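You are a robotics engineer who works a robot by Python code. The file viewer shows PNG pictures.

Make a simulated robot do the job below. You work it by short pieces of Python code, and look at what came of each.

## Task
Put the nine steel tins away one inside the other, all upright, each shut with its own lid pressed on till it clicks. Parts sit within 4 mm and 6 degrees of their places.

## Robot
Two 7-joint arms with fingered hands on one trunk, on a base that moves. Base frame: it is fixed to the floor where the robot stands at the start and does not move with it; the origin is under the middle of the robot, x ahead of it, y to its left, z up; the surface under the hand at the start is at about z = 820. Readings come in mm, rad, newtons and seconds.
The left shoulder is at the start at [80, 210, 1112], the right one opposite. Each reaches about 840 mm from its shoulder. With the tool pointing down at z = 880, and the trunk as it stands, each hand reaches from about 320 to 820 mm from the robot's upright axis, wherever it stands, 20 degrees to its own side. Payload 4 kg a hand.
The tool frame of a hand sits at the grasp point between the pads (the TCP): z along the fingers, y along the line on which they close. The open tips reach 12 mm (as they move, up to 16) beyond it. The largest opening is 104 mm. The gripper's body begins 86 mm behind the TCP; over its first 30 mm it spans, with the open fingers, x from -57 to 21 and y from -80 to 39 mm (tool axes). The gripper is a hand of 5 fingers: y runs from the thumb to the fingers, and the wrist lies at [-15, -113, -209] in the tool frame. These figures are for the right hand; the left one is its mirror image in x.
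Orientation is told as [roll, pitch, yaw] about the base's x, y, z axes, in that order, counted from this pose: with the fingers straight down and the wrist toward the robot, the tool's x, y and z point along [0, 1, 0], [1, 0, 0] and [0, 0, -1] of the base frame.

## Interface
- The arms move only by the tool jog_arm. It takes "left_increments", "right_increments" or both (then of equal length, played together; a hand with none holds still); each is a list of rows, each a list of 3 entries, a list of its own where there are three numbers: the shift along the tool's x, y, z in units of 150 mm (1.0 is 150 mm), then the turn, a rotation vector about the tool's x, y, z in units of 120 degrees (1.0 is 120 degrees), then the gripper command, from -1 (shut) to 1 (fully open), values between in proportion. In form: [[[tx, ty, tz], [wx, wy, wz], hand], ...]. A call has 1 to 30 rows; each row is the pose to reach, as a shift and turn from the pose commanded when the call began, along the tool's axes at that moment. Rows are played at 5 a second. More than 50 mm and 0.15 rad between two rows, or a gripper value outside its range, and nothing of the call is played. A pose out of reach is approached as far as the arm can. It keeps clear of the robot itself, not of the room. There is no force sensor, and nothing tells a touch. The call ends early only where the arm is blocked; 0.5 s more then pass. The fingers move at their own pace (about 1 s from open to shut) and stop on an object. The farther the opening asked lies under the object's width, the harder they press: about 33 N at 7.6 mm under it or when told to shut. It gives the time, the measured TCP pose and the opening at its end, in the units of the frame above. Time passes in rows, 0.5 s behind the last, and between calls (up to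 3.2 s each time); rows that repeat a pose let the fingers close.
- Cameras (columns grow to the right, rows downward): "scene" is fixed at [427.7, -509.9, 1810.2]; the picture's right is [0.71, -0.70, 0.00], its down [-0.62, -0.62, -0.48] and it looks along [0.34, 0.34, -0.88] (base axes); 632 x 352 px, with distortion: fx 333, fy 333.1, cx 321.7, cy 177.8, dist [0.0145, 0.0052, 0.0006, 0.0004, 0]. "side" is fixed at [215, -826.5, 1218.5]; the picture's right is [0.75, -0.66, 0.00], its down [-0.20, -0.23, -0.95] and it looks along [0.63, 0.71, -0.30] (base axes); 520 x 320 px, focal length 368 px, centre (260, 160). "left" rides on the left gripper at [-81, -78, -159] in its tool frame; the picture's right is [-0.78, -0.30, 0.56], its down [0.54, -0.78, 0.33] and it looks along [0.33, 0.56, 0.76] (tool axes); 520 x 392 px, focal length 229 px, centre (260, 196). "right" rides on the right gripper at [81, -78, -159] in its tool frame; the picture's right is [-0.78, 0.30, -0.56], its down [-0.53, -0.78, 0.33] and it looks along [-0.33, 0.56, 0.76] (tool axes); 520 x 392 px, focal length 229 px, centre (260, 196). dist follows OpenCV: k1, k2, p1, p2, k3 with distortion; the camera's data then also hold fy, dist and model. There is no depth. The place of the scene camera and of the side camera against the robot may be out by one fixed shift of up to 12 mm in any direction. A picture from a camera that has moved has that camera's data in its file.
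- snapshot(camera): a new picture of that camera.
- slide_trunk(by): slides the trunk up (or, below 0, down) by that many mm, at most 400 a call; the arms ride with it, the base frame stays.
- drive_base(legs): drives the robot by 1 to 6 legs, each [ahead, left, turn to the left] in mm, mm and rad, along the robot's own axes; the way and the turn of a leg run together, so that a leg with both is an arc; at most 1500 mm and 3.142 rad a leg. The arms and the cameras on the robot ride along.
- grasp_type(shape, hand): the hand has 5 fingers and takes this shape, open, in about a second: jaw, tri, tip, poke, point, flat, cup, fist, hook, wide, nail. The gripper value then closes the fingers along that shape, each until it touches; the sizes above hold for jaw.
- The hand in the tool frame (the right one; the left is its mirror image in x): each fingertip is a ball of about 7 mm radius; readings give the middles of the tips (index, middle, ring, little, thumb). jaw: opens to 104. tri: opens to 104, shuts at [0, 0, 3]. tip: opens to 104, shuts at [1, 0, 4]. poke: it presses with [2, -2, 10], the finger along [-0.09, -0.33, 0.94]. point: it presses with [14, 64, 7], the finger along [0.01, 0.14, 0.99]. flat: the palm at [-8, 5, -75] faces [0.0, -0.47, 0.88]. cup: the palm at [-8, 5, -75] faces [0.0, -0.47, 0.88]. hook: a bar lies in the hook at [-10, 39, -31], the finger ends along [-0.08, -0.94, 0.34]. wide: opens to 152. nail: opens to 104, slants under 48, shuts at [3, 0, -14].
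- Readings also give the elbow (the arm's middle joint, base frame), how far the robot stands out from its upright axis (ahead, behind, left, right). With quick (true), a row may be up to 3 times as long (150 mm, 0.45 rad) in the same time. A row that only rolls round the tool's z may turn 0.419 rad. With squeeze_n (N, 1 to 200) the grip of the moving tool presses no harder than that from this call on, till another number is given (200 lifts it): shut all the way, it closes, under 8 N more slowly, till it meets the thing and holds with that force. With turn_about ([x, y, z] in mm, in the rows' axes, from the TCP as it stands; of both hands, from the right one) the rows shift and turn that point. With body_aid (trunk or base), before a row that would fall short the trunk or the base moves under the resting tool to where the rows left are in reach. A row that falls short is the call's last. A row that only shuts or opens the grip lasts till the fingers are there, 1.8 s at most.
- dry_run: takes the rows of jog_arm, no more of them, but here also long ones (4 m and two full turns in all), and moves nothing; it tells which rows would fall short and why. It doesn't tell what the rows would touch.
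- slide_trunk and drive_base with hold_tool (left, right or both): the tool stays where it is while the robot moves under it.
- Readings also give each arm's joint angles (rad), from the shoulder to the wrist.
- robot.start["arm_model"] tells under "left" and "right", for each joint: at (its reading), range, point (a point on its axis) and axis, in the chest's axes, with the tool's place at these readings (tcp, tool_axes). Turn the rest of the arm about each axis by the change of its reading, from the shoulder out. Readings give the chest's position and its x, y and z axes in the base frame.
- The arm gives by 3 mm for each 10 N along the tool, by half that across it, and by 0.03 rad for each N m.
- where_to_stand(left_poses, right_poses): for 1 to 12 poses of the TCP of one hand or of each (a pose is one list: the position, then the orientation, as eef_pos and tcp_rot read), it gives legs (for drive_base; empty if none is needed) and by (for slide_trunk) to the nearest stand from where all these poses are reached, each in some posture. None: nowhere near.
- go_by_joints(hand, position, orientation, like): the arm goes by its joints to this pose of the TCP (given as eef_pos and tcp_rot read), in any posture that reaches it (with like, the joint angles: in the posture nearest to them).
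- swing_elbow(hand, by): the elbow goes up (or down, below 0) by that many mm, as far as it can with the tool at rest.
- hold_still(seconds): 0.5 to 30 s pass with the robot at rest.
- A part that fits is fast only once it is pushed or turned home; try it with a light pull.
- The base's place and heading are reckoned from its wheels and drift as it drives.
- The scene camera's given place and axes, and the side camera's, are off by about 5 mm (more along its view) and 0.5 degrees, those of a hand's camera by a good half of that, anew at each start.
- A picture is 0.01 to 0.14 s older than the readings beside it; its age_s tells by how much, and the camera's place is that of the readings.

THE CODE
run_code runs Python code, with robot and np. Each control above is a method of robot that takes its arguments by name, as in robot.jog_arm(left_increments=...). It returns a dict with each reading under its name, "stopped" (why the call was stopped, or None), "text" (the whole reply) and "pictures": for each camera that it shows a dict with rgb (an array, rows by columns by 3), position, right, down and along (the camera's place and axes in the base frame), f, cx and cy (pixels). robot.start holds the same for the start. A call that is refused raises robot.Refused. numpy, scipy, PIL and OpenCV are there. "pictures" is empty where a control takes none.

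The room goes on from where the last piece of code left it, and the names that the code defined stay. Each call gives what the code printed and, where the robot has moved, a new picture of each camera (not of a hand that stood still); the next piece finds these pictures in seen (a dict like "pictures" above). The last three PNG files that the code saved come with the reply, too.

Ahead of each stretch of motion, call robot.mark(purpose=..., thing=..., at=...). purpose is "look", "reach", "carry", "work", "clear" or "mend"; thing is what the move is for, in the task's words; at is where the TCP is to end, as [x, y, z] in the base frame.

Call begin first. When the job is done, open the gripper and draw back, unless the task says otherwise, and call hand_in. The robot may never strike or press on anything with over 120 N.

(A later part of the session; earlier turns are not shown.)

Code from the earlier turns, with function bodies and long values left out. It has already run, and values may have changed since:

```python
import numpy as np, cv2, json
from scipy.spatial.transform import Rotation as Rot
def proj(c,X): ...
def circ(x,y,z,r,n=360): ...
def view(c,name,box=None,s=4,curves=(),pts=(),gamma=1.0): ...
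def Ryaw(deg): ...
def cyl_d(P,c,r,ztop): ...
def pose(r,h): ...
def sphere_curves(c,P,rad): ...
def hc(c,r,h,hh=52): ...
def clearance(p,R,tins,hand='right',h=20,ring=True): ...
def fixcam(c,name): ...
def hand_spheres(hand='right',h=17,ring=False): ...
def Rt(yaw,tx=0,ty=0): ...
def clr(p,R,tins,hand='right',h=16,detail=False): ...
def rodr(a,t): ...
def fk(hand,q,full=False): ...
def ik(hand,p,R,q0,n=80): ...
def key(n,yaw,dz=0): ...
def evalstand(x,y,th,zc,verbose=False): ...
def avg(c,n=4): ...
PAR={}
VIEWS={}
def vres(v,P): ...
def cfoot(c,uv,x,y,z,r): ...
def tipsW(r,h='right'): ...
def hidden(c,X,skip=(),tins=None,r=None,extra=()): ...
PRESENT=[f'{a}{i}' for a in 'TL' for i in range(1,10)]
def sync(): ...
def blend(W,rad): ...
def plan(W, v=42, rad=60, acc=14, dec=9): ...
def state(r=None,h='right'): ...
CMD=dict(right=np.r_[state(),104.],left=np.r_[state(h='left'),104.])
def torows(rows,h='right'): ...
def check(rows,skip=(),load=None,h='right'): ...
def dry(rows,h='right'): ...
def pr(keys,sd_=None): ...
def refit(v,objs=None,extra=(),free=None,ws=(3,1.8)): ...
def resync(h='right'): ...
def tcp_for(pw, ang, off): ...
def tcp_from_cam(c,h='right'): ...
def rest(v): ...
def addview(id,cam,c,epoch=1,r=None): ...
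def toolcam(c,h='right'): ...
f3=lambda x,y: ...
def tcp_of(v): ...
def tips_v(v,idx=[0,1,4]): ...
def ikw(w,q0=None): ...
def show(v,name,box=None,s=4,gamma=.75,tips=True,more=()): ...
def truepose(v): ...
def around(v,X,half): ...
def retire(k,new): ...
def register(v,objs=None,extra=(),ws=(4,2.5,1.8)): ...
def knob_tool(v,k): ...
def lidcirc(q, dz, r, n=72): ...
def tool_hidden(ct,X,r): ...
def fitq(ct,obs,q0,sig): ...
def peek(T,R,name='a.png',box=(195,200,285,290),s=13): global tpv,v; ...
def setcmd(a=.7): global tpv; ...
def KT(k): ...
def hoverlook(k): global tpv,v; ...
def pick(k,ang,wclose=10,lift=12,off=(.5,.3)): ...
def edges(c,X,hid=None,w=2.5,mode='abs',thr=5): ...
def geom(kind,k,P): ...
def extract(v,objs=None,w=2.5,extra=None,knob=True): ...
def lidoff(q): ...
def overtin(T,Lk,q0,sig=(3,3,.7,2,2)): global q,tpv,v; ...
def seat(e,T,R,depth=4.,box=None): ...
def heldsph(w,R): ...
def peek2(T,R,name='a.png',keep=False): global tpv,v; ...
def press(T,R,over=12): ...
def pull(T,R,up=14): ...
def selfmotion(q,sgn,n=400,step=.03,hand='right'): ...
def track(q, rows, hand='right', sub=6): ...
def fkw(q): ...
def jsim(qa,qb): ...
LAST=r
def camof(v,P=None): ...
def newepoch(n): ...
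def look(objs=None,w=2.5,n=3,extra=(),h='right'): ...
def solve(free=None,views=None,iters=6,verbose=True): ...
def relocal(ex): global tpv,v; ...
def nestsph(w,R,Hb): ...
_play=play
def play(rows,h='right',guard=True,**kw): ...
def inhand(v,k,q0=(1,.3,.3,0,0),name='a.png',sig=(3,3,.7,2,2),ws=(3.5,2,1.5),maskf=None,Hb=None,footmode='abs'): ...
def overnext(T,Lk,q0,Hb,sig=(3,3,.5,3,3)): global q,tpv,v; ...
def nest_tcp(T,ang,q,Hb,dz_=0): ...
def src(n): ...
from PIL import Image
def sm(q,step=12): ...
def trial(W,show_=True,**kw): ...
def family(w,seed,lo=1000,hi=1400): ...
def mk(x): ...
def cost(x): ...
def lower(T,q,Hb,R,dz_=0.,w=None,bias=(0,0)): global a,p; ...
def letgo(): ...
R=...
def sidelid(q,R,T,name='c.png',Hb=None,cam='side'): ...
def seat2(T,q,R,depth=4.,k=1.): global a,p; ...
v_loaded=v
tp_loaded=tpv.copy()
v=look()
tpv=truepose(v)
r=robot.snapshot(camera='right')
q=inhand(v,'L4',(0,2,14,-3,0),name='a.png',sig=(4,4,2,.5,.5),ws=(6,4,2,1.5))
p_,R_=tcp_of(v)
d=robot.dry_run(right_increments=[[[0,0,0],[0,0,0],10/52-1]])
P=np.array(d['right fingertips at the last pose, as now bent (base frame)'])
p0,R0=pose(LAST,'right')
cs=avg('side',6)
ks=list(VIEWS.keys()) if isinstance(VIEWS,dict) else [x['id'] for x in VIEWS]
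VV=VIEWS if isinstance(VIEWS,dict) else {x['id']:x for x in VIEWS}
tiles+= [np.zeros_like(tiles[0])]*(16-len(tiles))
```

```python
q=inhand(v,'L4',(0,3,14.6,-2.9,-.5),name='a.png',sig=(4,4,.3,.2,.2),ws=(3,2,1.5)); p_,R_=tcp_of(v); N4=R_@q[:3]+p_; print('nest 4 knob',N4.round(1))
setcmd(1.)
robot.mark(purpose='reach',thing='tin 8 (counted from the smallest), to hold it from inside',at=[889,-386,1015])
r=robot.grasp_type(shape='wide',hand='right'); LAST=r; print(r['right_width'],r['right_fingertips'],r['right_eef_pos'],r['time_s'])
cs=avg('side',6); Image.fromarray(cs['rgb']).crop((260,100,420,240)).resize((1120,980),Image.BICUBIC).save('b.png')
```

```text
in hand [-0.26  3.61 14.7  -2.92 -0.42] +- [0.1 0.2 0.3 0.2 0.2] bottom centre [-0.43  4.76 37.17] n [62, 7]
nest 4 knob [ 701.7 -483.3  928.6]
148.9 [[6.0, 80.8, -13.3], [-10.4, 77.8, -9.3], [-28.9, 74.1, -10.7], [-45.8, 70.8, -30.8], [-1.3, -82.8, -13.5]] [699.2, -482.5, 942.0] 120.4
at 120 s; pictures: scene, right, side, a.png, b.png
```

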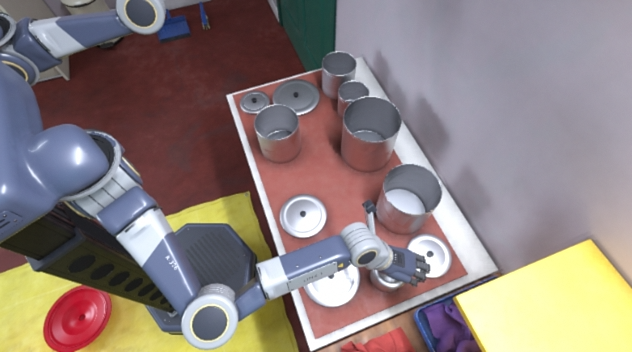

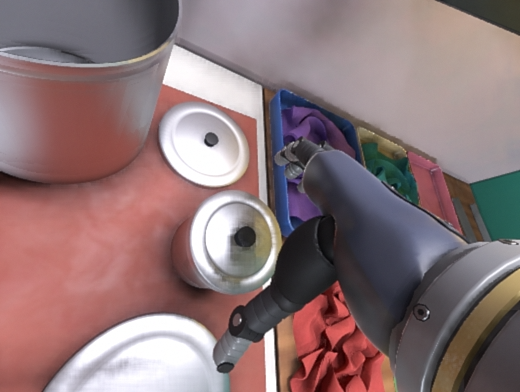

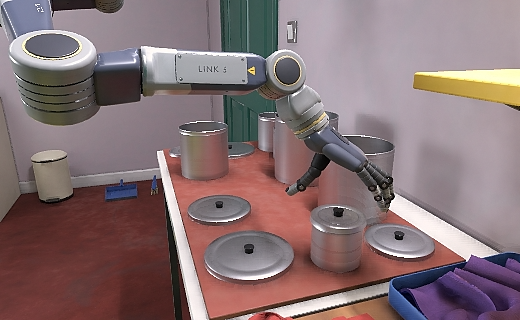

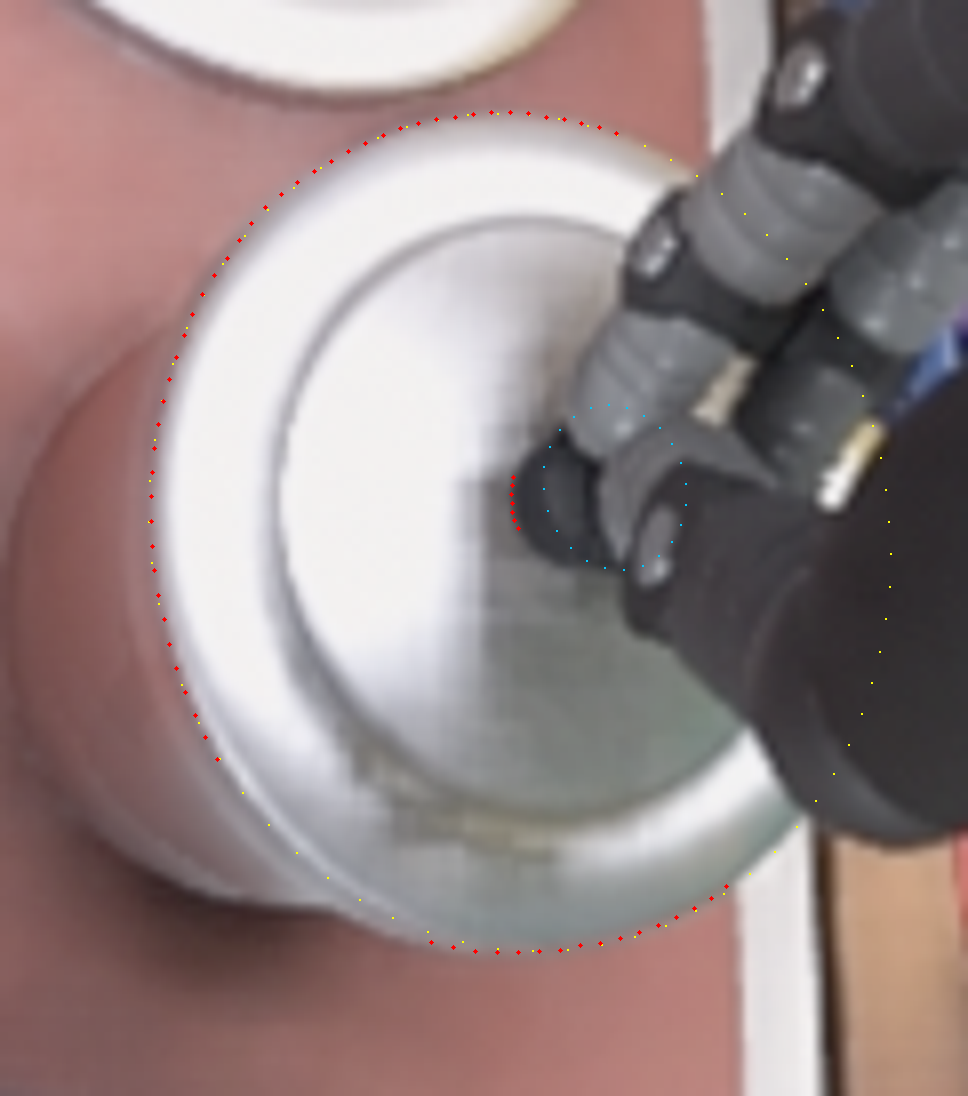

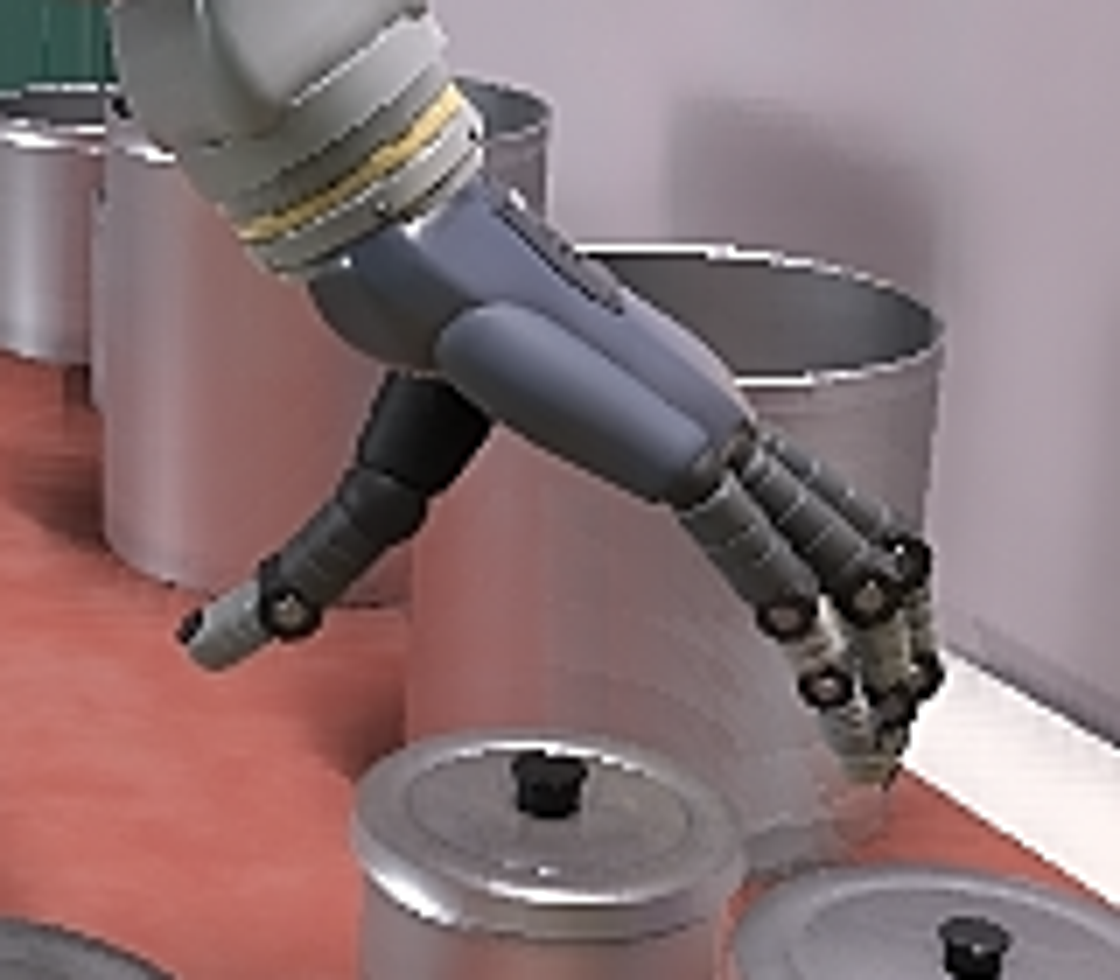

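```python
WMAX=[152.]
def torows(rows,h='right'):
    c=CMD[h]; R=Rt(*c[3:6]); m=WMAX[0] if h=='right' else 104.
    return [[(R.T@(w[:3]-c[:3])/150).tolist(),(Rot.from_matrix(R.T@Rt(*w[3:6])).as_rotvec()/np.radians(120)).tolist(),float(np.clip(w[6]/m*2-1,-1,1))] for w in rows]
v=look(); register(v,[k for k in PRESENT if k!='T4'],extra=heldsph(np.r_[700,-481,930,0,0,0,0],R)+[(np.array([701,-483,870.]),55)])
q=inhand(v,'L4',(0,3,14.6,-2.9,-.5),name='c.png',sig=(4,4,.3,.2,.2),ws=(3,2,1.5)); p_,R_=tcp_of(v); N4=R_@q[:3]+p_; print('nest 4 knob',N4.round(1))
PRESENT.remove('T4'); setcmd(1.)
ang=(-45,0,0); p=tcp_for(PAR['T8'][:3],ang,[-9,2,-40]); c=CMD['right'].copy(); c[6]=82
rows=plan([c,[c[0]+15,c[1]+8,1015,-47,1,0,82],[p[0]-25,p[1]-12,1045,*ang,82],[*p[:2],1012,*ang,82],[*p,*ang,82]],v=36,rad=30,acc=12,dec=6)
q_now=np.array(LAST['right_joint angles']); print(np.c_[track(q_now,rows),[clr(w[:3],Rt(*w[3:6]),['T8'],h=41) for w in rows]].round(2)); dry(rows)
```

```text
in hand [-0.28  4.11 14.63 -2.91 -0.4 ] +- [0.1 0.2 0.3 0.2 0.2] bottom centre [-0.43  5.25 37.1 ] n [62, 8, 7]
nest 4 knob [ 701.7 -483.4  928.3]
[[ 700.93 -480.08  949.57  -47.91    1.26    1.13   -1.32    1.01    0.53   -1.43    1.43 1169.66  101.9 ]
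 [ 704.66 -478.09  967.42  -47.66    1.26    1.16   -1.31    1.04    0.54   -1.47    1.43 1176.78   98.2 ]
 [ 711.74 -474.36  996.4   -47.25    1.24    1.2    -1.29    1.07    0.55   -1.53    1.42 1189.24   91.5 ]
 [ 735.43 -462.59 1018.53  -46.74    1.17    1.25   -1.27    1.04    0.57   -1.57    1.43 1202.33   70.7 ]
 [ 766.93 -447.15 1024.89  -46.34    1.06    1.28   -1.26    0.95    0.58   -1.57    1.45 1210.97   44.4 ]
 [ 798.5  -431.67 1030.85  -45.94    0.95    1.32   -1.25    0.84    0.58   -1.56    1.46 1220.58   31.8 ]
 [ 830.08 -416.2  1036.82  -45.55    0.83    1.35   -1.24    0.7     0.59   -1.54    1.46 1231.58   34.6 ]
 [ 861.81 -400.66 1040.99  -45.16    0.69    1.4    -1.23    0.52    0.6    -1.49    1.45 1243.93   34.5 ]
 [ 887.25 -388.32 1026.57  -45.      0.54    1.42   -1.22    0.28    0.61   -1.4     1.42 1249.79   20.2 ]
 [ 896.76 -383.76 1001.98  -45.      0.42    1.41   -1.21    0.07    0.61   -1.28    1.39 1248.97   -4.4 ]
 [ 898.4  -382.97  981.    -45.      0.33    1.42   -1.2    -0.13    0.63   -1.17    1.35 1249.07  -25.4 ]
 [ 898.4  -382.97  965.8   -45.      0.33    1.39   -1.2    -0.13    0.63   -1.15    1.37 1241.81  -40.6 ]
 [ 898.4  -382.97  956.48  -45.      0.33    1.38   -1.2    -0.13    0.63   -1.13    1.38 1237.25  -41.9 ]
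 [ 898.4  -382.97  953.05  -45.      0.33    1.37   -1.2    -0.13    0.63   -1.13    1.38 1235.86  -41.9 ]]
every row is in reach
right fingertips at the last pose, as now bent (base frame): [[820.0, -320.0, 959.0], [806.0, -330.0, 956.0], [790.0, -340.0, 956.0], [776.0, -350.0, 975.0], [699.0, -209.0, 960.0]]
at 120 s; pictures: scene, side, c.png
```

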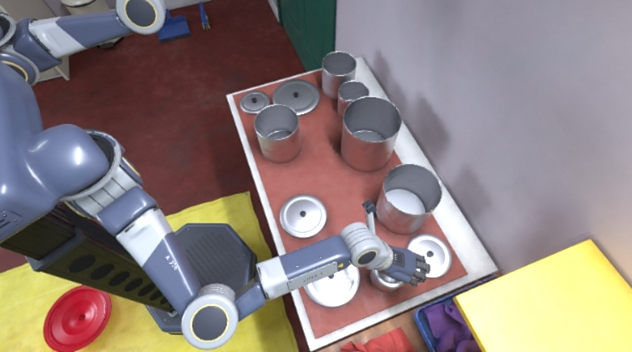

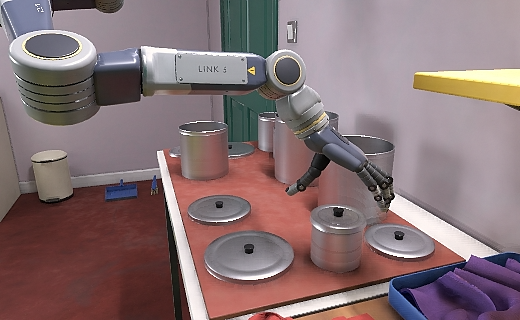

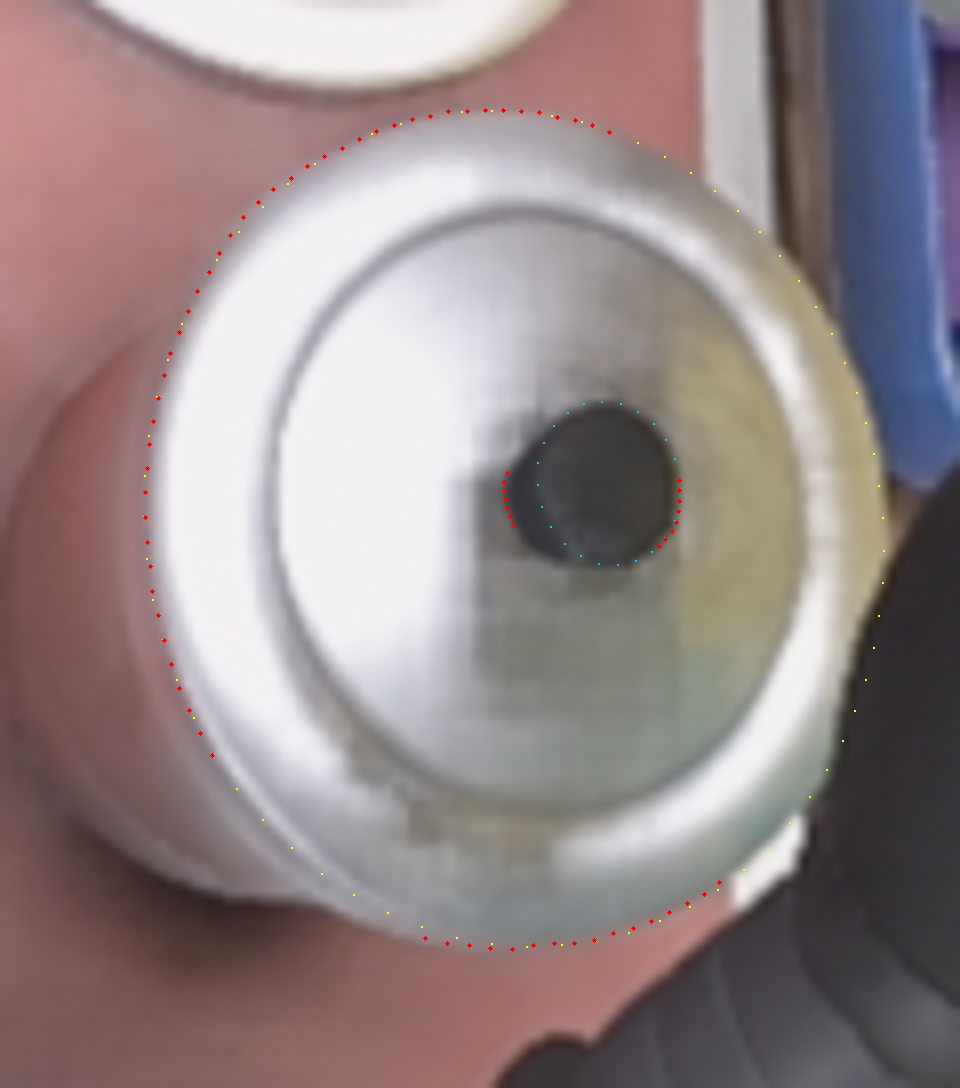

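```python
print(LAST['text']); print(CMD['right'])
d=robot.dry_run(right_increments=[[[0,0,0],[0,0,0],1]]); print(d['text'])
print(torows(rows)[-1]); print(p)
```

```text
time_s: 120.4
left_eef_pos: [854.7, 311.9, 1397.7]
left_tcp_rot: [0.002, 0.002, -0.004]
left_width: 103.8
left_shape: jaw
left_fingertips: [[-6.3, 58.3, 3.3], [10.5, 59.4, 4.2], [27.9, 59.3, -0.4], [43.5, 56.9, -19.0], [0.1, -59.2, 1.9]]
left_joint angles: [-0.34, 1.751, 0.398, 1.038, -0.627, -2.012, -0.22]
left_elbow: [620.3, 260.7, 1336.0]
right_eef_pos: [699.2, -482.5, 942.0]
right_tcp_rot: [0.01, 0.05, -0.842]
right_width: 148.9
right_shape: wide
right_fingertips: [[6.0, 80.8, -13.3], [-10.4, 77.8, -9.3], [-28.9, 74.1, -10.7], [-45.8, 70.8, -30.8], [-1.3, -82.8, -13.5]]
right_joint angles: [1.52, 1.103, -1.421, 1.159, 0.792, -0.981, 0.553]
right_elbow: [330.1, -322.2, 1164.9]
trunk travel left (down, up): [-677.0, 163.0]
robot x, y, heading: [263.2, 160.7, -0.004]
stands out: [668.0, 270.0, 291.0, 734.0]
chest position: [262.7, 158.0, 1304.8]
chest axes: [[1.0, -0.0054, -0.0015], [0.0054, 1.0, 0.001], [0.0015, -0.001, 1.0]]
[ 699.59 -480.8   943.16  -48.      2.78    0.23   10.  ]
every row is in reach
right fingertips at the last pose, as now bent (base frame): [[758.0, -538.0, 951.0], [744.0, -546.0, 948.0], [727.0, -556.0, 949.0], [713.0, -566.0, 968.0], [643.0, -421.0, 960.0]]
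[[1.245971515632305, -0.7956415698989524, 0.030227744060588174], [-0.02285298716514665, -0.0038202208308294075, -0.024928324935099912], 0.07894736842105265]
[ 898.4  -382.97  953.05]
at 120 s; pictures: scene, side
```

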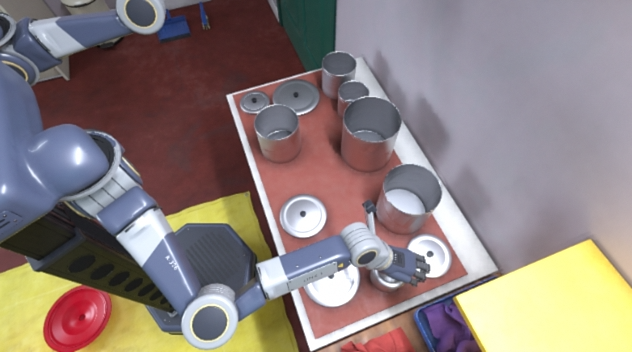

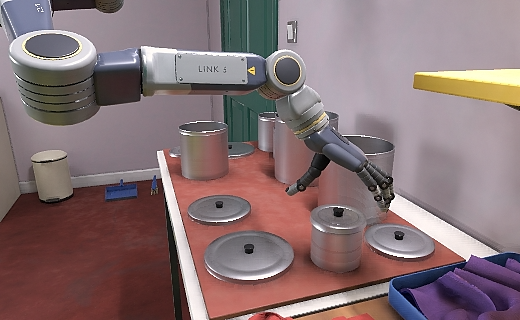

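```python
import types
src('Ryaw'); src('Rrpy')
R0=np.array([[0.,1,0],[1,0,0],[0,0,-1]])
def gl(co):
    import dis
    s={i.argval for i in dis.get_instructions(co) if i.opname=='LOAD_GLOBAL'}
    for k in co.co_consts:
        if isinstance(k,types.CodeType): s|=gl(k)
    return s
use={}
for n,f in list(globals().items()):
    if isinstance(f,types.FunctionType) and f.__globals__ is globals():
        for g_ in gl(f.__code__):
            if g_ in globals() and not callable(globals()[g_]) and not isinstance(globals()[g_],types.ModuleType): use.setdefault(g_,[]).append(n)
print({k:x[:6] for k,x in use.items()})
print(state(),truepose(v))
```

```text
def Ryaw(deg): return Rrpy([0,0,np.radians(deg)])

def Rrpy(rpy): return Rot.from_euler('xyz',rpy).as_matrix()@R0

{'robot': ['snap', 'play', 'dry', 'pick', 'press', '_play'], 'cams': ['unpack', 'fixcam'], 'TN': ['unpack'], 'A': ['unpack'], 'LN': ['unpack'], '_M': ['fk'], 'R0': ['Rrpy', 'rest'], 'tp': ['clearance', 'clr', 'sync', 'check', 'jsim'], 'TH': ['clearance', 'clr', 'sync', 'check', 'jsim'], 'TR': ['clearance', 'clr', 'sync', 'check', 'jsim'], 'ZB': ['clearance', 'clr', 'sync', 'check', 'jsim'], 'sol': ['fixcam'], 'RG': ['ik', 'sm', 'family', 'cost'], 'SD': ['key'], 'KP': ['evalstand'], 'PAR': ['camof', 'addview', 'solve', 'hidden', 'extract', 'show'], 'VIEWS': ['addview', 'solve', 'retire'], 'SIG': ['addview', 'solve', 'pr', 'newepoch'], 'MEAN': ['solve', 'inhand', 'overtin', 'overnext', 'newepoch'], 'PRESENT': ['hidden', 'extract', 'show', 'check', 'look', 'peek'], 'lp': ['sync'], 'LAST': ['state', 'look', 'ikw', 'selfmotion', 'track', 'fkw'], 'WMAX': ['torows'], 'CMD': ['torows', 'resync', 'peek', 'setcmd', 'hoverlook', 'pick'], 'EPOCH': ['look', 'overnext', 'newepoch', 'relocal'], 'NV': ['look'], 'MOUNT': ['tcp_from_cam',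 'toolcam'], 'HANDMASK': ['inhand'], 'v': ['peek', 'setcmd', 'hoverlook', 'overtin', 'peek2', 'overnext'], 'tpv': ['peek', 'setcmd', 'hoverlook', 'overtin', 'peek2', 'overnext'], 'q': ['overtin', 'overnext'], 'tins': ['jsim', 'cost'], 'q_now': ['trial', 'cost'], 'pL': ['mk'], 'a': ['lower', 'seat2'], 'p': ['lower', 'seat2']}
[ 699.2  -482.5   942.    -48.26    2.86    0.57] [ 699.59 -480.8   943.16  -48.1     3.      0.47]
at 120 s; pictures: none, as the robot has not moved
```

```python
_R0=R0.copy()
def Rrpy(rpy): return Rot.from_euler('xyz',rpy).as_matrix()@_R0
def play(rows,h='right',guard=True,**kw):
    if guard:
        d=robot.dry_run(**{h+'_increments':torows(rows[:30],h)}); t_=d['text']
        if not t_.startswith('every row'): raise RuntimeError(t_[:400])
        w=rows[:30][-1]; ft=np.array(d[h+' fingertips at the last pose, as now bent (base frame)']); ex=np.array(LAST[h+'_fingertips'])@Rt(*w[3:6]).T+w[:3]
        if np.abs((ft-ex)[[0,1,4]]).max()>22: raise RuntimeError(f'plan and dry run disagree {(ft-ex).round()}')
    r=_play(rows,h,**kw); print('  q',r[h+'_joint angles'])
    if 'out of reach' in r['text']: raise RuntimeError(r['text'])
    return r
ang=(-45,0,0); p=tcp_for(PAR['T8'][:3],ang,[-9,2,-40]); c=CMD['right'].copy(); c[6]=82
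rows=plan([c,[c[0]+15,c[1]+8,1015,-47,1,0,82],[p[0]-25,p[1]-12,1045,*ang,82],[*p[:2],1012,*ang,82],[*p,*ang,82]],v=36,rad=30,acc=12,dec=6)
print(np.c_[track(q_now,rows),[clr(w[:3],Rt(*w[3:6]),['T8'],h=41) for w in rows]].round(2)); dry(rows)
```

```text
[[ 700.92 -480.09  949.52  -47.91    1.51    1.12   -1.42    1.17    0.79   -1.      0.56 1168.01  103.8 ]
 [ 704.62 -478.11  967.24  -47.66    1.51    1.14   -1.4     1.2     0.8    -1.03    0.57 1174.85  101.1 ]
 [ 711.56 -474.41  996.04  -47.25    1.5     1.19   -1.38    1.24    0.82   -1.08    0.58 1186.66   95.5 ]
 [ 734.59 -462.15 1018.41  -46.75    1.44    1.23   -1.36    1.24    0.82   -1.12    0.62 1197.97   73.6 ]
 [ 765.41 -445.74 1024.89  -46.34    1.35    1.25   -1.35    1.2     0.81   -1.13    0.67 1204.16   45.2 ]
 [ 796.31 -429.29 1030.9   -45.94    1.25    1.28   -1.34    1.14    0.8    -1.14    0.71 1210.82   29.4 ]
 [ 827.22 -412.83 1036.92  -45.54    1.15    1.3    -1.33    1.07    0.8    -1.15    0.74 1218.1    32.9 ]
 [ 858.32 -396.35 1040.89  -45.15    1.04    1.33   -1.32    0.97    0.8    -1.14    0.76 1225.09   37.  ]
 [ 883.07 -383.85 1025.92  -45.      0.94    1.32   -1.33    0.87    0.79   -1.1     0.77 1223.09   22.1 ]
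 [ 892.22 -379.46 1001.38  -45.      0.9     1.29   -1.34    0.8     0.77   -1.04    0.78 1214.38   -2.4 ]
 [ 893.77 -378.72  980.55  -45.      0.88    1.26   -1.35    0.76    0.75   -1.      0.79 1206.03  -23.3 ]
 [ 893.77 -378.72  965.46  -45.      0.87    1.24   -1.36    0.74    0.74   -0.96    0.79 1199.97  -38.3 ]
 [ 893.77 -378.72  956.21  -45.      0.87    1.22   -1.36    0.72    0.74   -0.94    0.79 1196.35  -39.6 ]
 [ 893.77 -378.72  952.81  -45.      0.86    1.22   -1.36    0.71    0.74   -0.94    0.8  1195.04  -39.6 ]]
every row is in reach
right fingertips at the last pose, as now bent (base frame): [[955.0, -432.0, 966.0], [941.0, -441.0, 963.0], [925.0, -452.0, 964.0], [911.0, -462.0, 983.0], [834.0, -321.0, 967.0]]
at 120 s; pictures: scene, side
```

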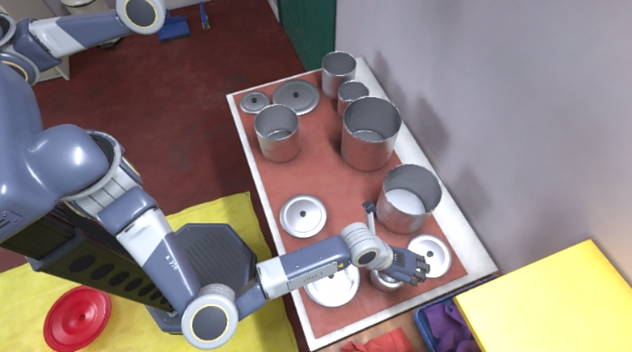

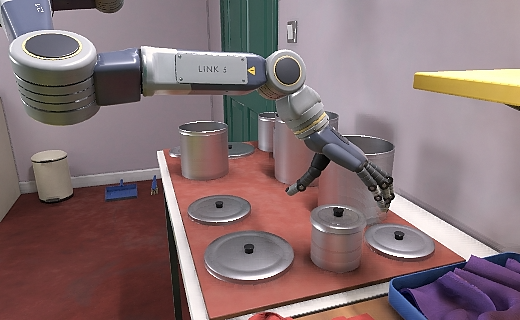

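```python
rows=plan([c,[c[0]+15,c[1]+8,1015,-47,1,0,82],[p[0]-30,p[1]-15,1042,*ang,82],[*p[:2],1022,*ang,82],[*p[:2],1008,*ang,82]],v=36,rad=25,acc=12,dec=7)
robot.mark(purpose='reach',thing='tin 8 (counted from the smallest), to hold it from inside',at=p.round().tolist())
r=play(rows); print(r['right_fingertips'])
v=look(); register(v); tpv=truepose(v); print(tpv.round(1),(Rt(*tpv[3:]).T@(PAR['T8'][:3]-tpv[:3])).round(1)); show(v,'a.png',None,2)
def sidecrop(pw,hw=110,name='b.png',cur=(),cam='side'):
    cs=camof(dict(cam=cam,c=avg(cam,4))); X=np.array(pw)+hw*np.array([[1,-1,0],[-1,1,0],[0,0,1.2],[0,0,-1.2]])*[.71,.71,1]; pp=proj(cs,X); box=np.r_[pp.min(0),pp.max(0)].astype(int).clip(0)
    view(cs,name,box,int(1100/max(box[2]-box[0],box[3]-box[1])),list(cur),gamma=.9)
sidecrop(tpv[:3]+[0,0,30])
```

```text
t 123.2 cmd [ 893.8 -378.7 1008.   -45.     0.     0.    82. ] 
  meas-cmd [-1.17 -1.98 -0.5  -0.09  0.23  0.52] w 83.2 elbow [500.1, -292.2, 1213.1] chest z 1304.3
  q [0.915, 1.295, -1.337, 0.824, 0.778, -1.052, 0.787]
[[6.1, 47.6, 4.7], [-11.0, 47.8, 4.0], [-27.4, 49.1, 0.0], [-43.1, 48.2, -14.7], [-0.2, -49.4, 3.2]]
[ 891.2 -379.2 1007.6  -45.1    0.2    0.4] [-6.9  3.5 14.7]
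at 123 s; pictures: scene, right, side, a.png, b.png
```

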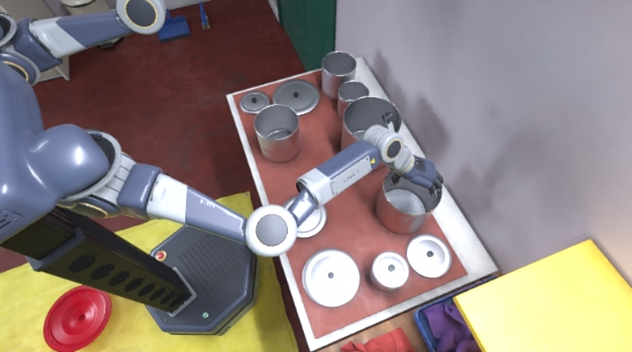

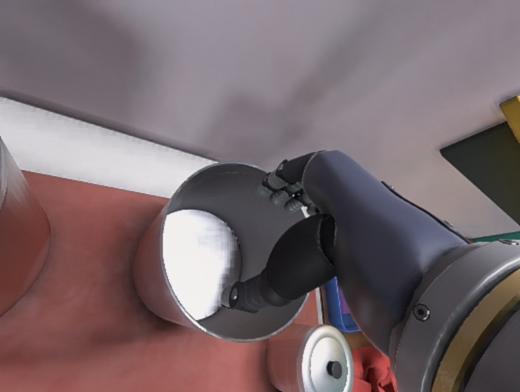

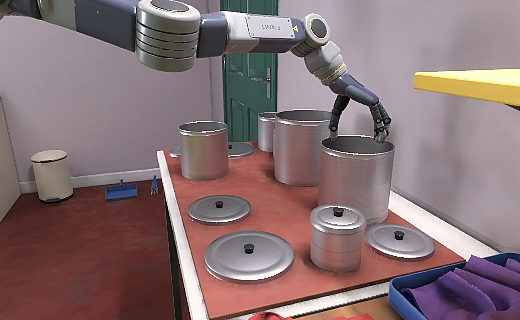

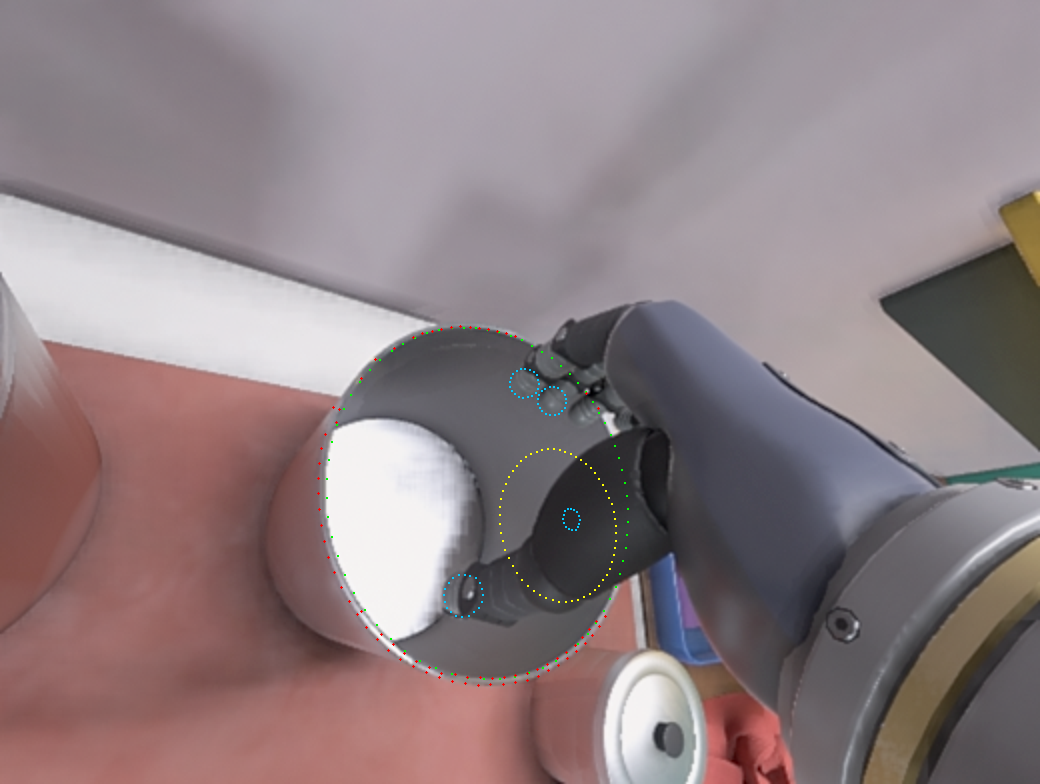

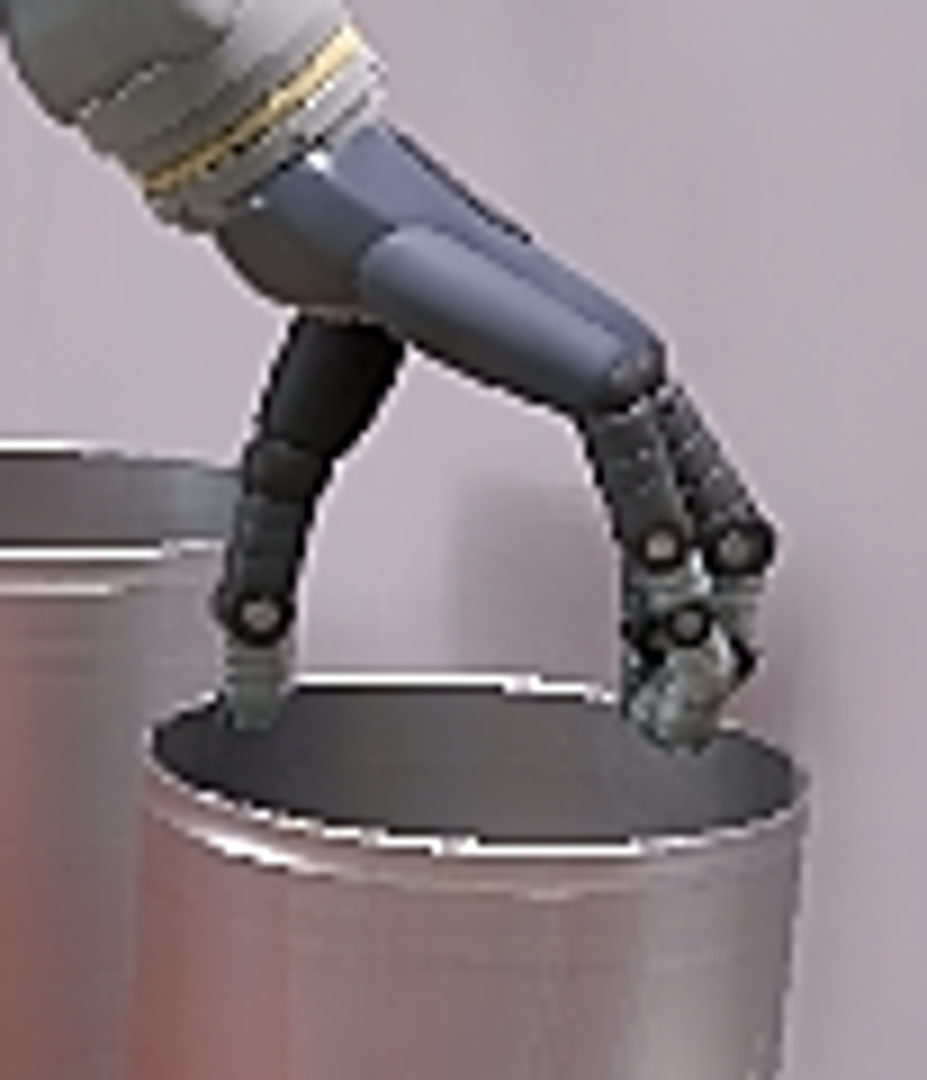

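```python
setcmd(1.); c=CMD['right'].copy()
p=tcp_for(PAR['T8'][:3],ang,[-9,4,-40]); p2=tcp_for(PAR['T8'][:3],ang,[-9,7,-40])
rows=plan([c,[*p[:2],c[2]-12,*ang,82],[*p,*ang,82]],v=20,rad=5,acc=8,dec=6)
rows=np.r_[rows,[[*p,*ang,104],[*p,*ang,114],[*(p+p2)/2,*ang,126],[*p2,*ang,138],[*p2,*ang,138]]]
r=play(rows); print(r['right_fingertips'])
v=look(); register(v,[k for k in PRESENT if k!='T8']); tpv=truepose(v); print(tpv.round(1),(tpv-CMD['right'][:6]).round(1),(Rt(*tpv[3:]).T@(PAR['T8'][:3]-tpv[:3])).round(1)); show(v,'a.png',None,2)
t=PAR['T8']; sidecrop([t[0],t[1],930],130,cur=[circ(*geom('rimo','T8',PAR),60),(circ(t[0],t[1],831,t[3]+2,60),1)])
```

```text
t 131.1 cmd [ 890.2 -375.2  952.8  -45.     0.     0.   138. ] 
  meas-cmd [ 4.16  0.28 -0.21 -0.09  0.23  0.63] w 118.9 elbow [501.2, -280.0, 1193.3] chest z 1304.5
  q [0.883, 1.215, -1.375, 0.752, 0.737, -0.944, 0.819]
[[5.5, 72.4, -7.0], [-10.7, 70.3, -4.5], [-26.5, 76.3, -11.1], [-42.4, 70.4, -28.8], [-5.3, -58.8, 0.7]]
[ 892.7 -374.2  954.3  -45.1    0.2    0.5] [ 2.4  1.   1.5 -0.1  0.2  0.5] [-11.1   5.9 -38.6]
at 131 s; pictures: scene, right, side, a.png, b.png
```

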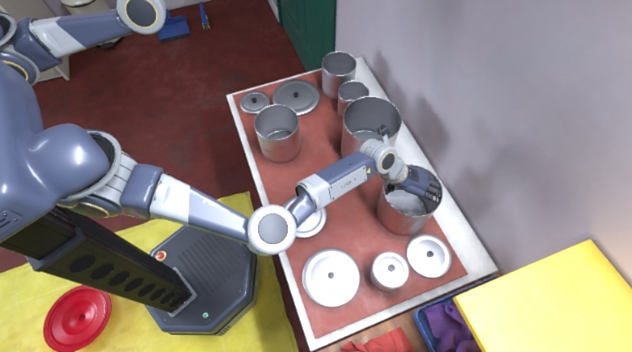

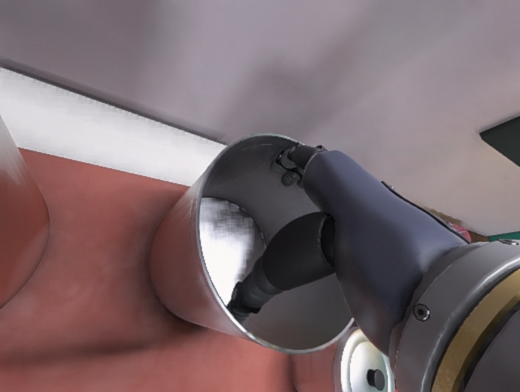

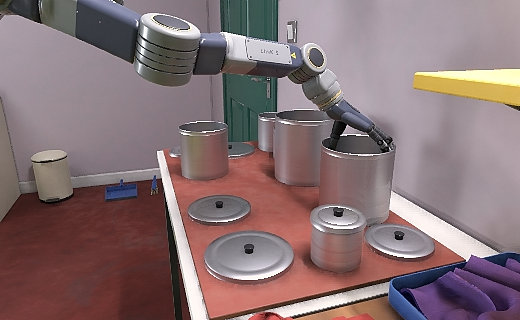

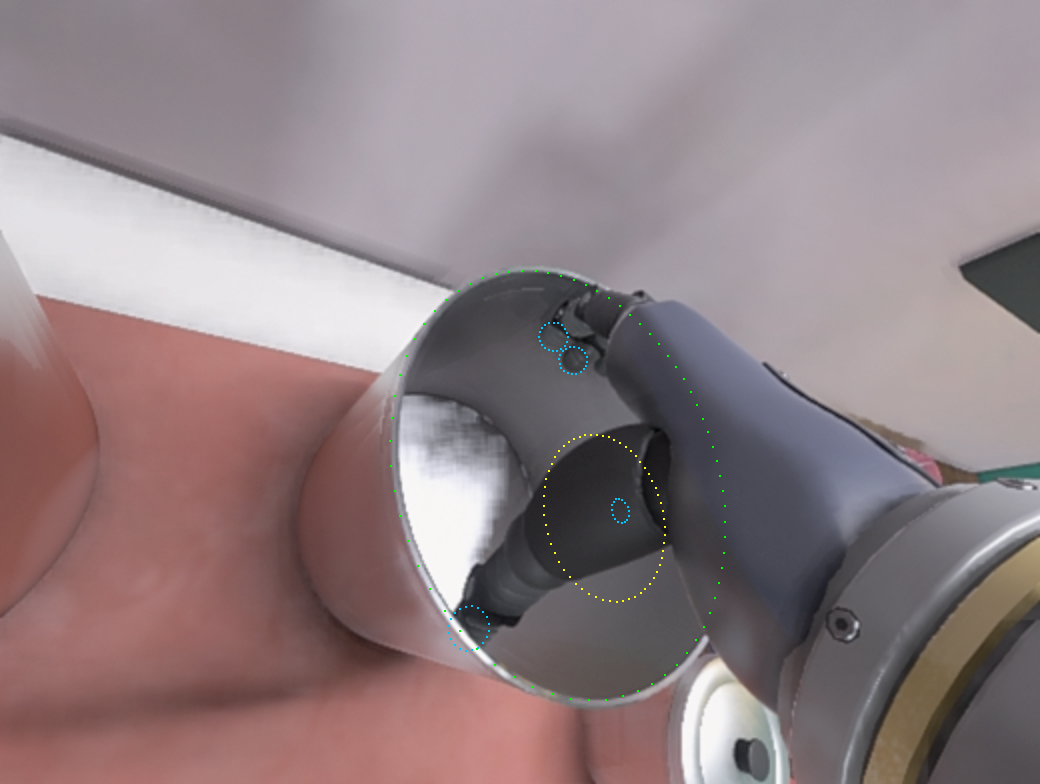

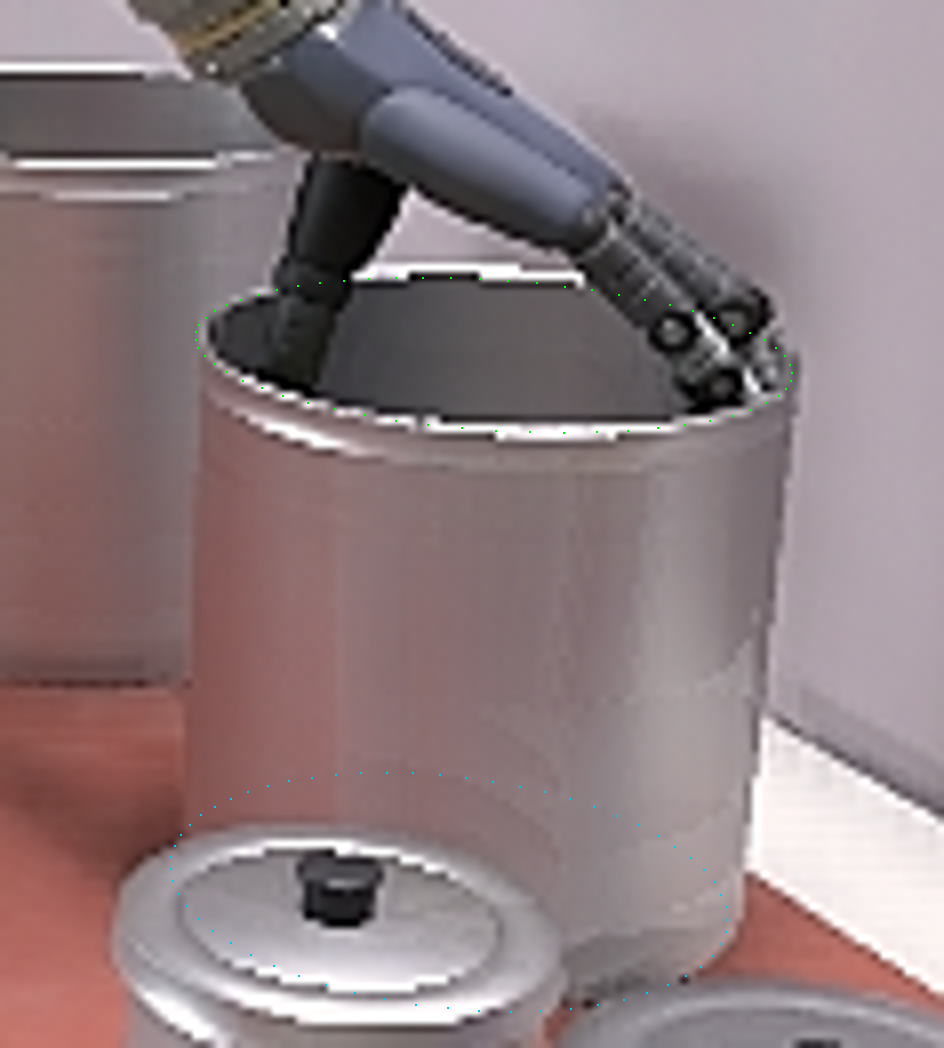

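```python
c=CMD['right'].copy()
robot.mark(purpose='carry',thing='open tin 8 into tin 9 (counted from the smallest)',at=[*c[:2].round().tolist(),round(c[2]+18)])
r=play(np.array([c+np.r_[0,0,d_,0,0,0,0] for d_ in (2,6,11,16,18)])); print(r['right_fingertips'])
v=look(); register(v,[k for k in PRESENT if k!='T8']); tpv=truepose(v); print(tpv.round(1),(tpv-CMD['right'][:6]).round(1)); show(v,'a.png',None,2)
sidecrop([t[0],t[1],930],130,cur=[circ(t[0],t[1],t[2]+18,t[3]+2.5,60),(circ(t[0],t[1],831,t[3]+2,60),1)])
```

```text
t 132.5 cmd [ 890.2 -375.2  970.8  -45.     0.     0.   138. ] 
  meas-cmd [ 2.26 -1.22  1.29 -0.09  0.23  0.63] w 133.1 elbow [501.0, -284.2, 1198.5] chest z 1304.4
  q [0.897, 1.237, -1.358, 0.787, 0.742, -0.986, 0.812]
[[5.5, 72.4, -7.0], [-11.1, 70.2, -4.0], [-27.1, 74.8, -9.5], [-42.4, 70.4, -28.8], [-1.6, -61.8, -0.8]]
[ 893.1 -374.5  973.2  -45.1    0.1    0.5] [ 2.9  0.7  2.4 -0.1  0.1  0.5]
at 133 s; pictures: scene, right, side, a.png, b.png
```

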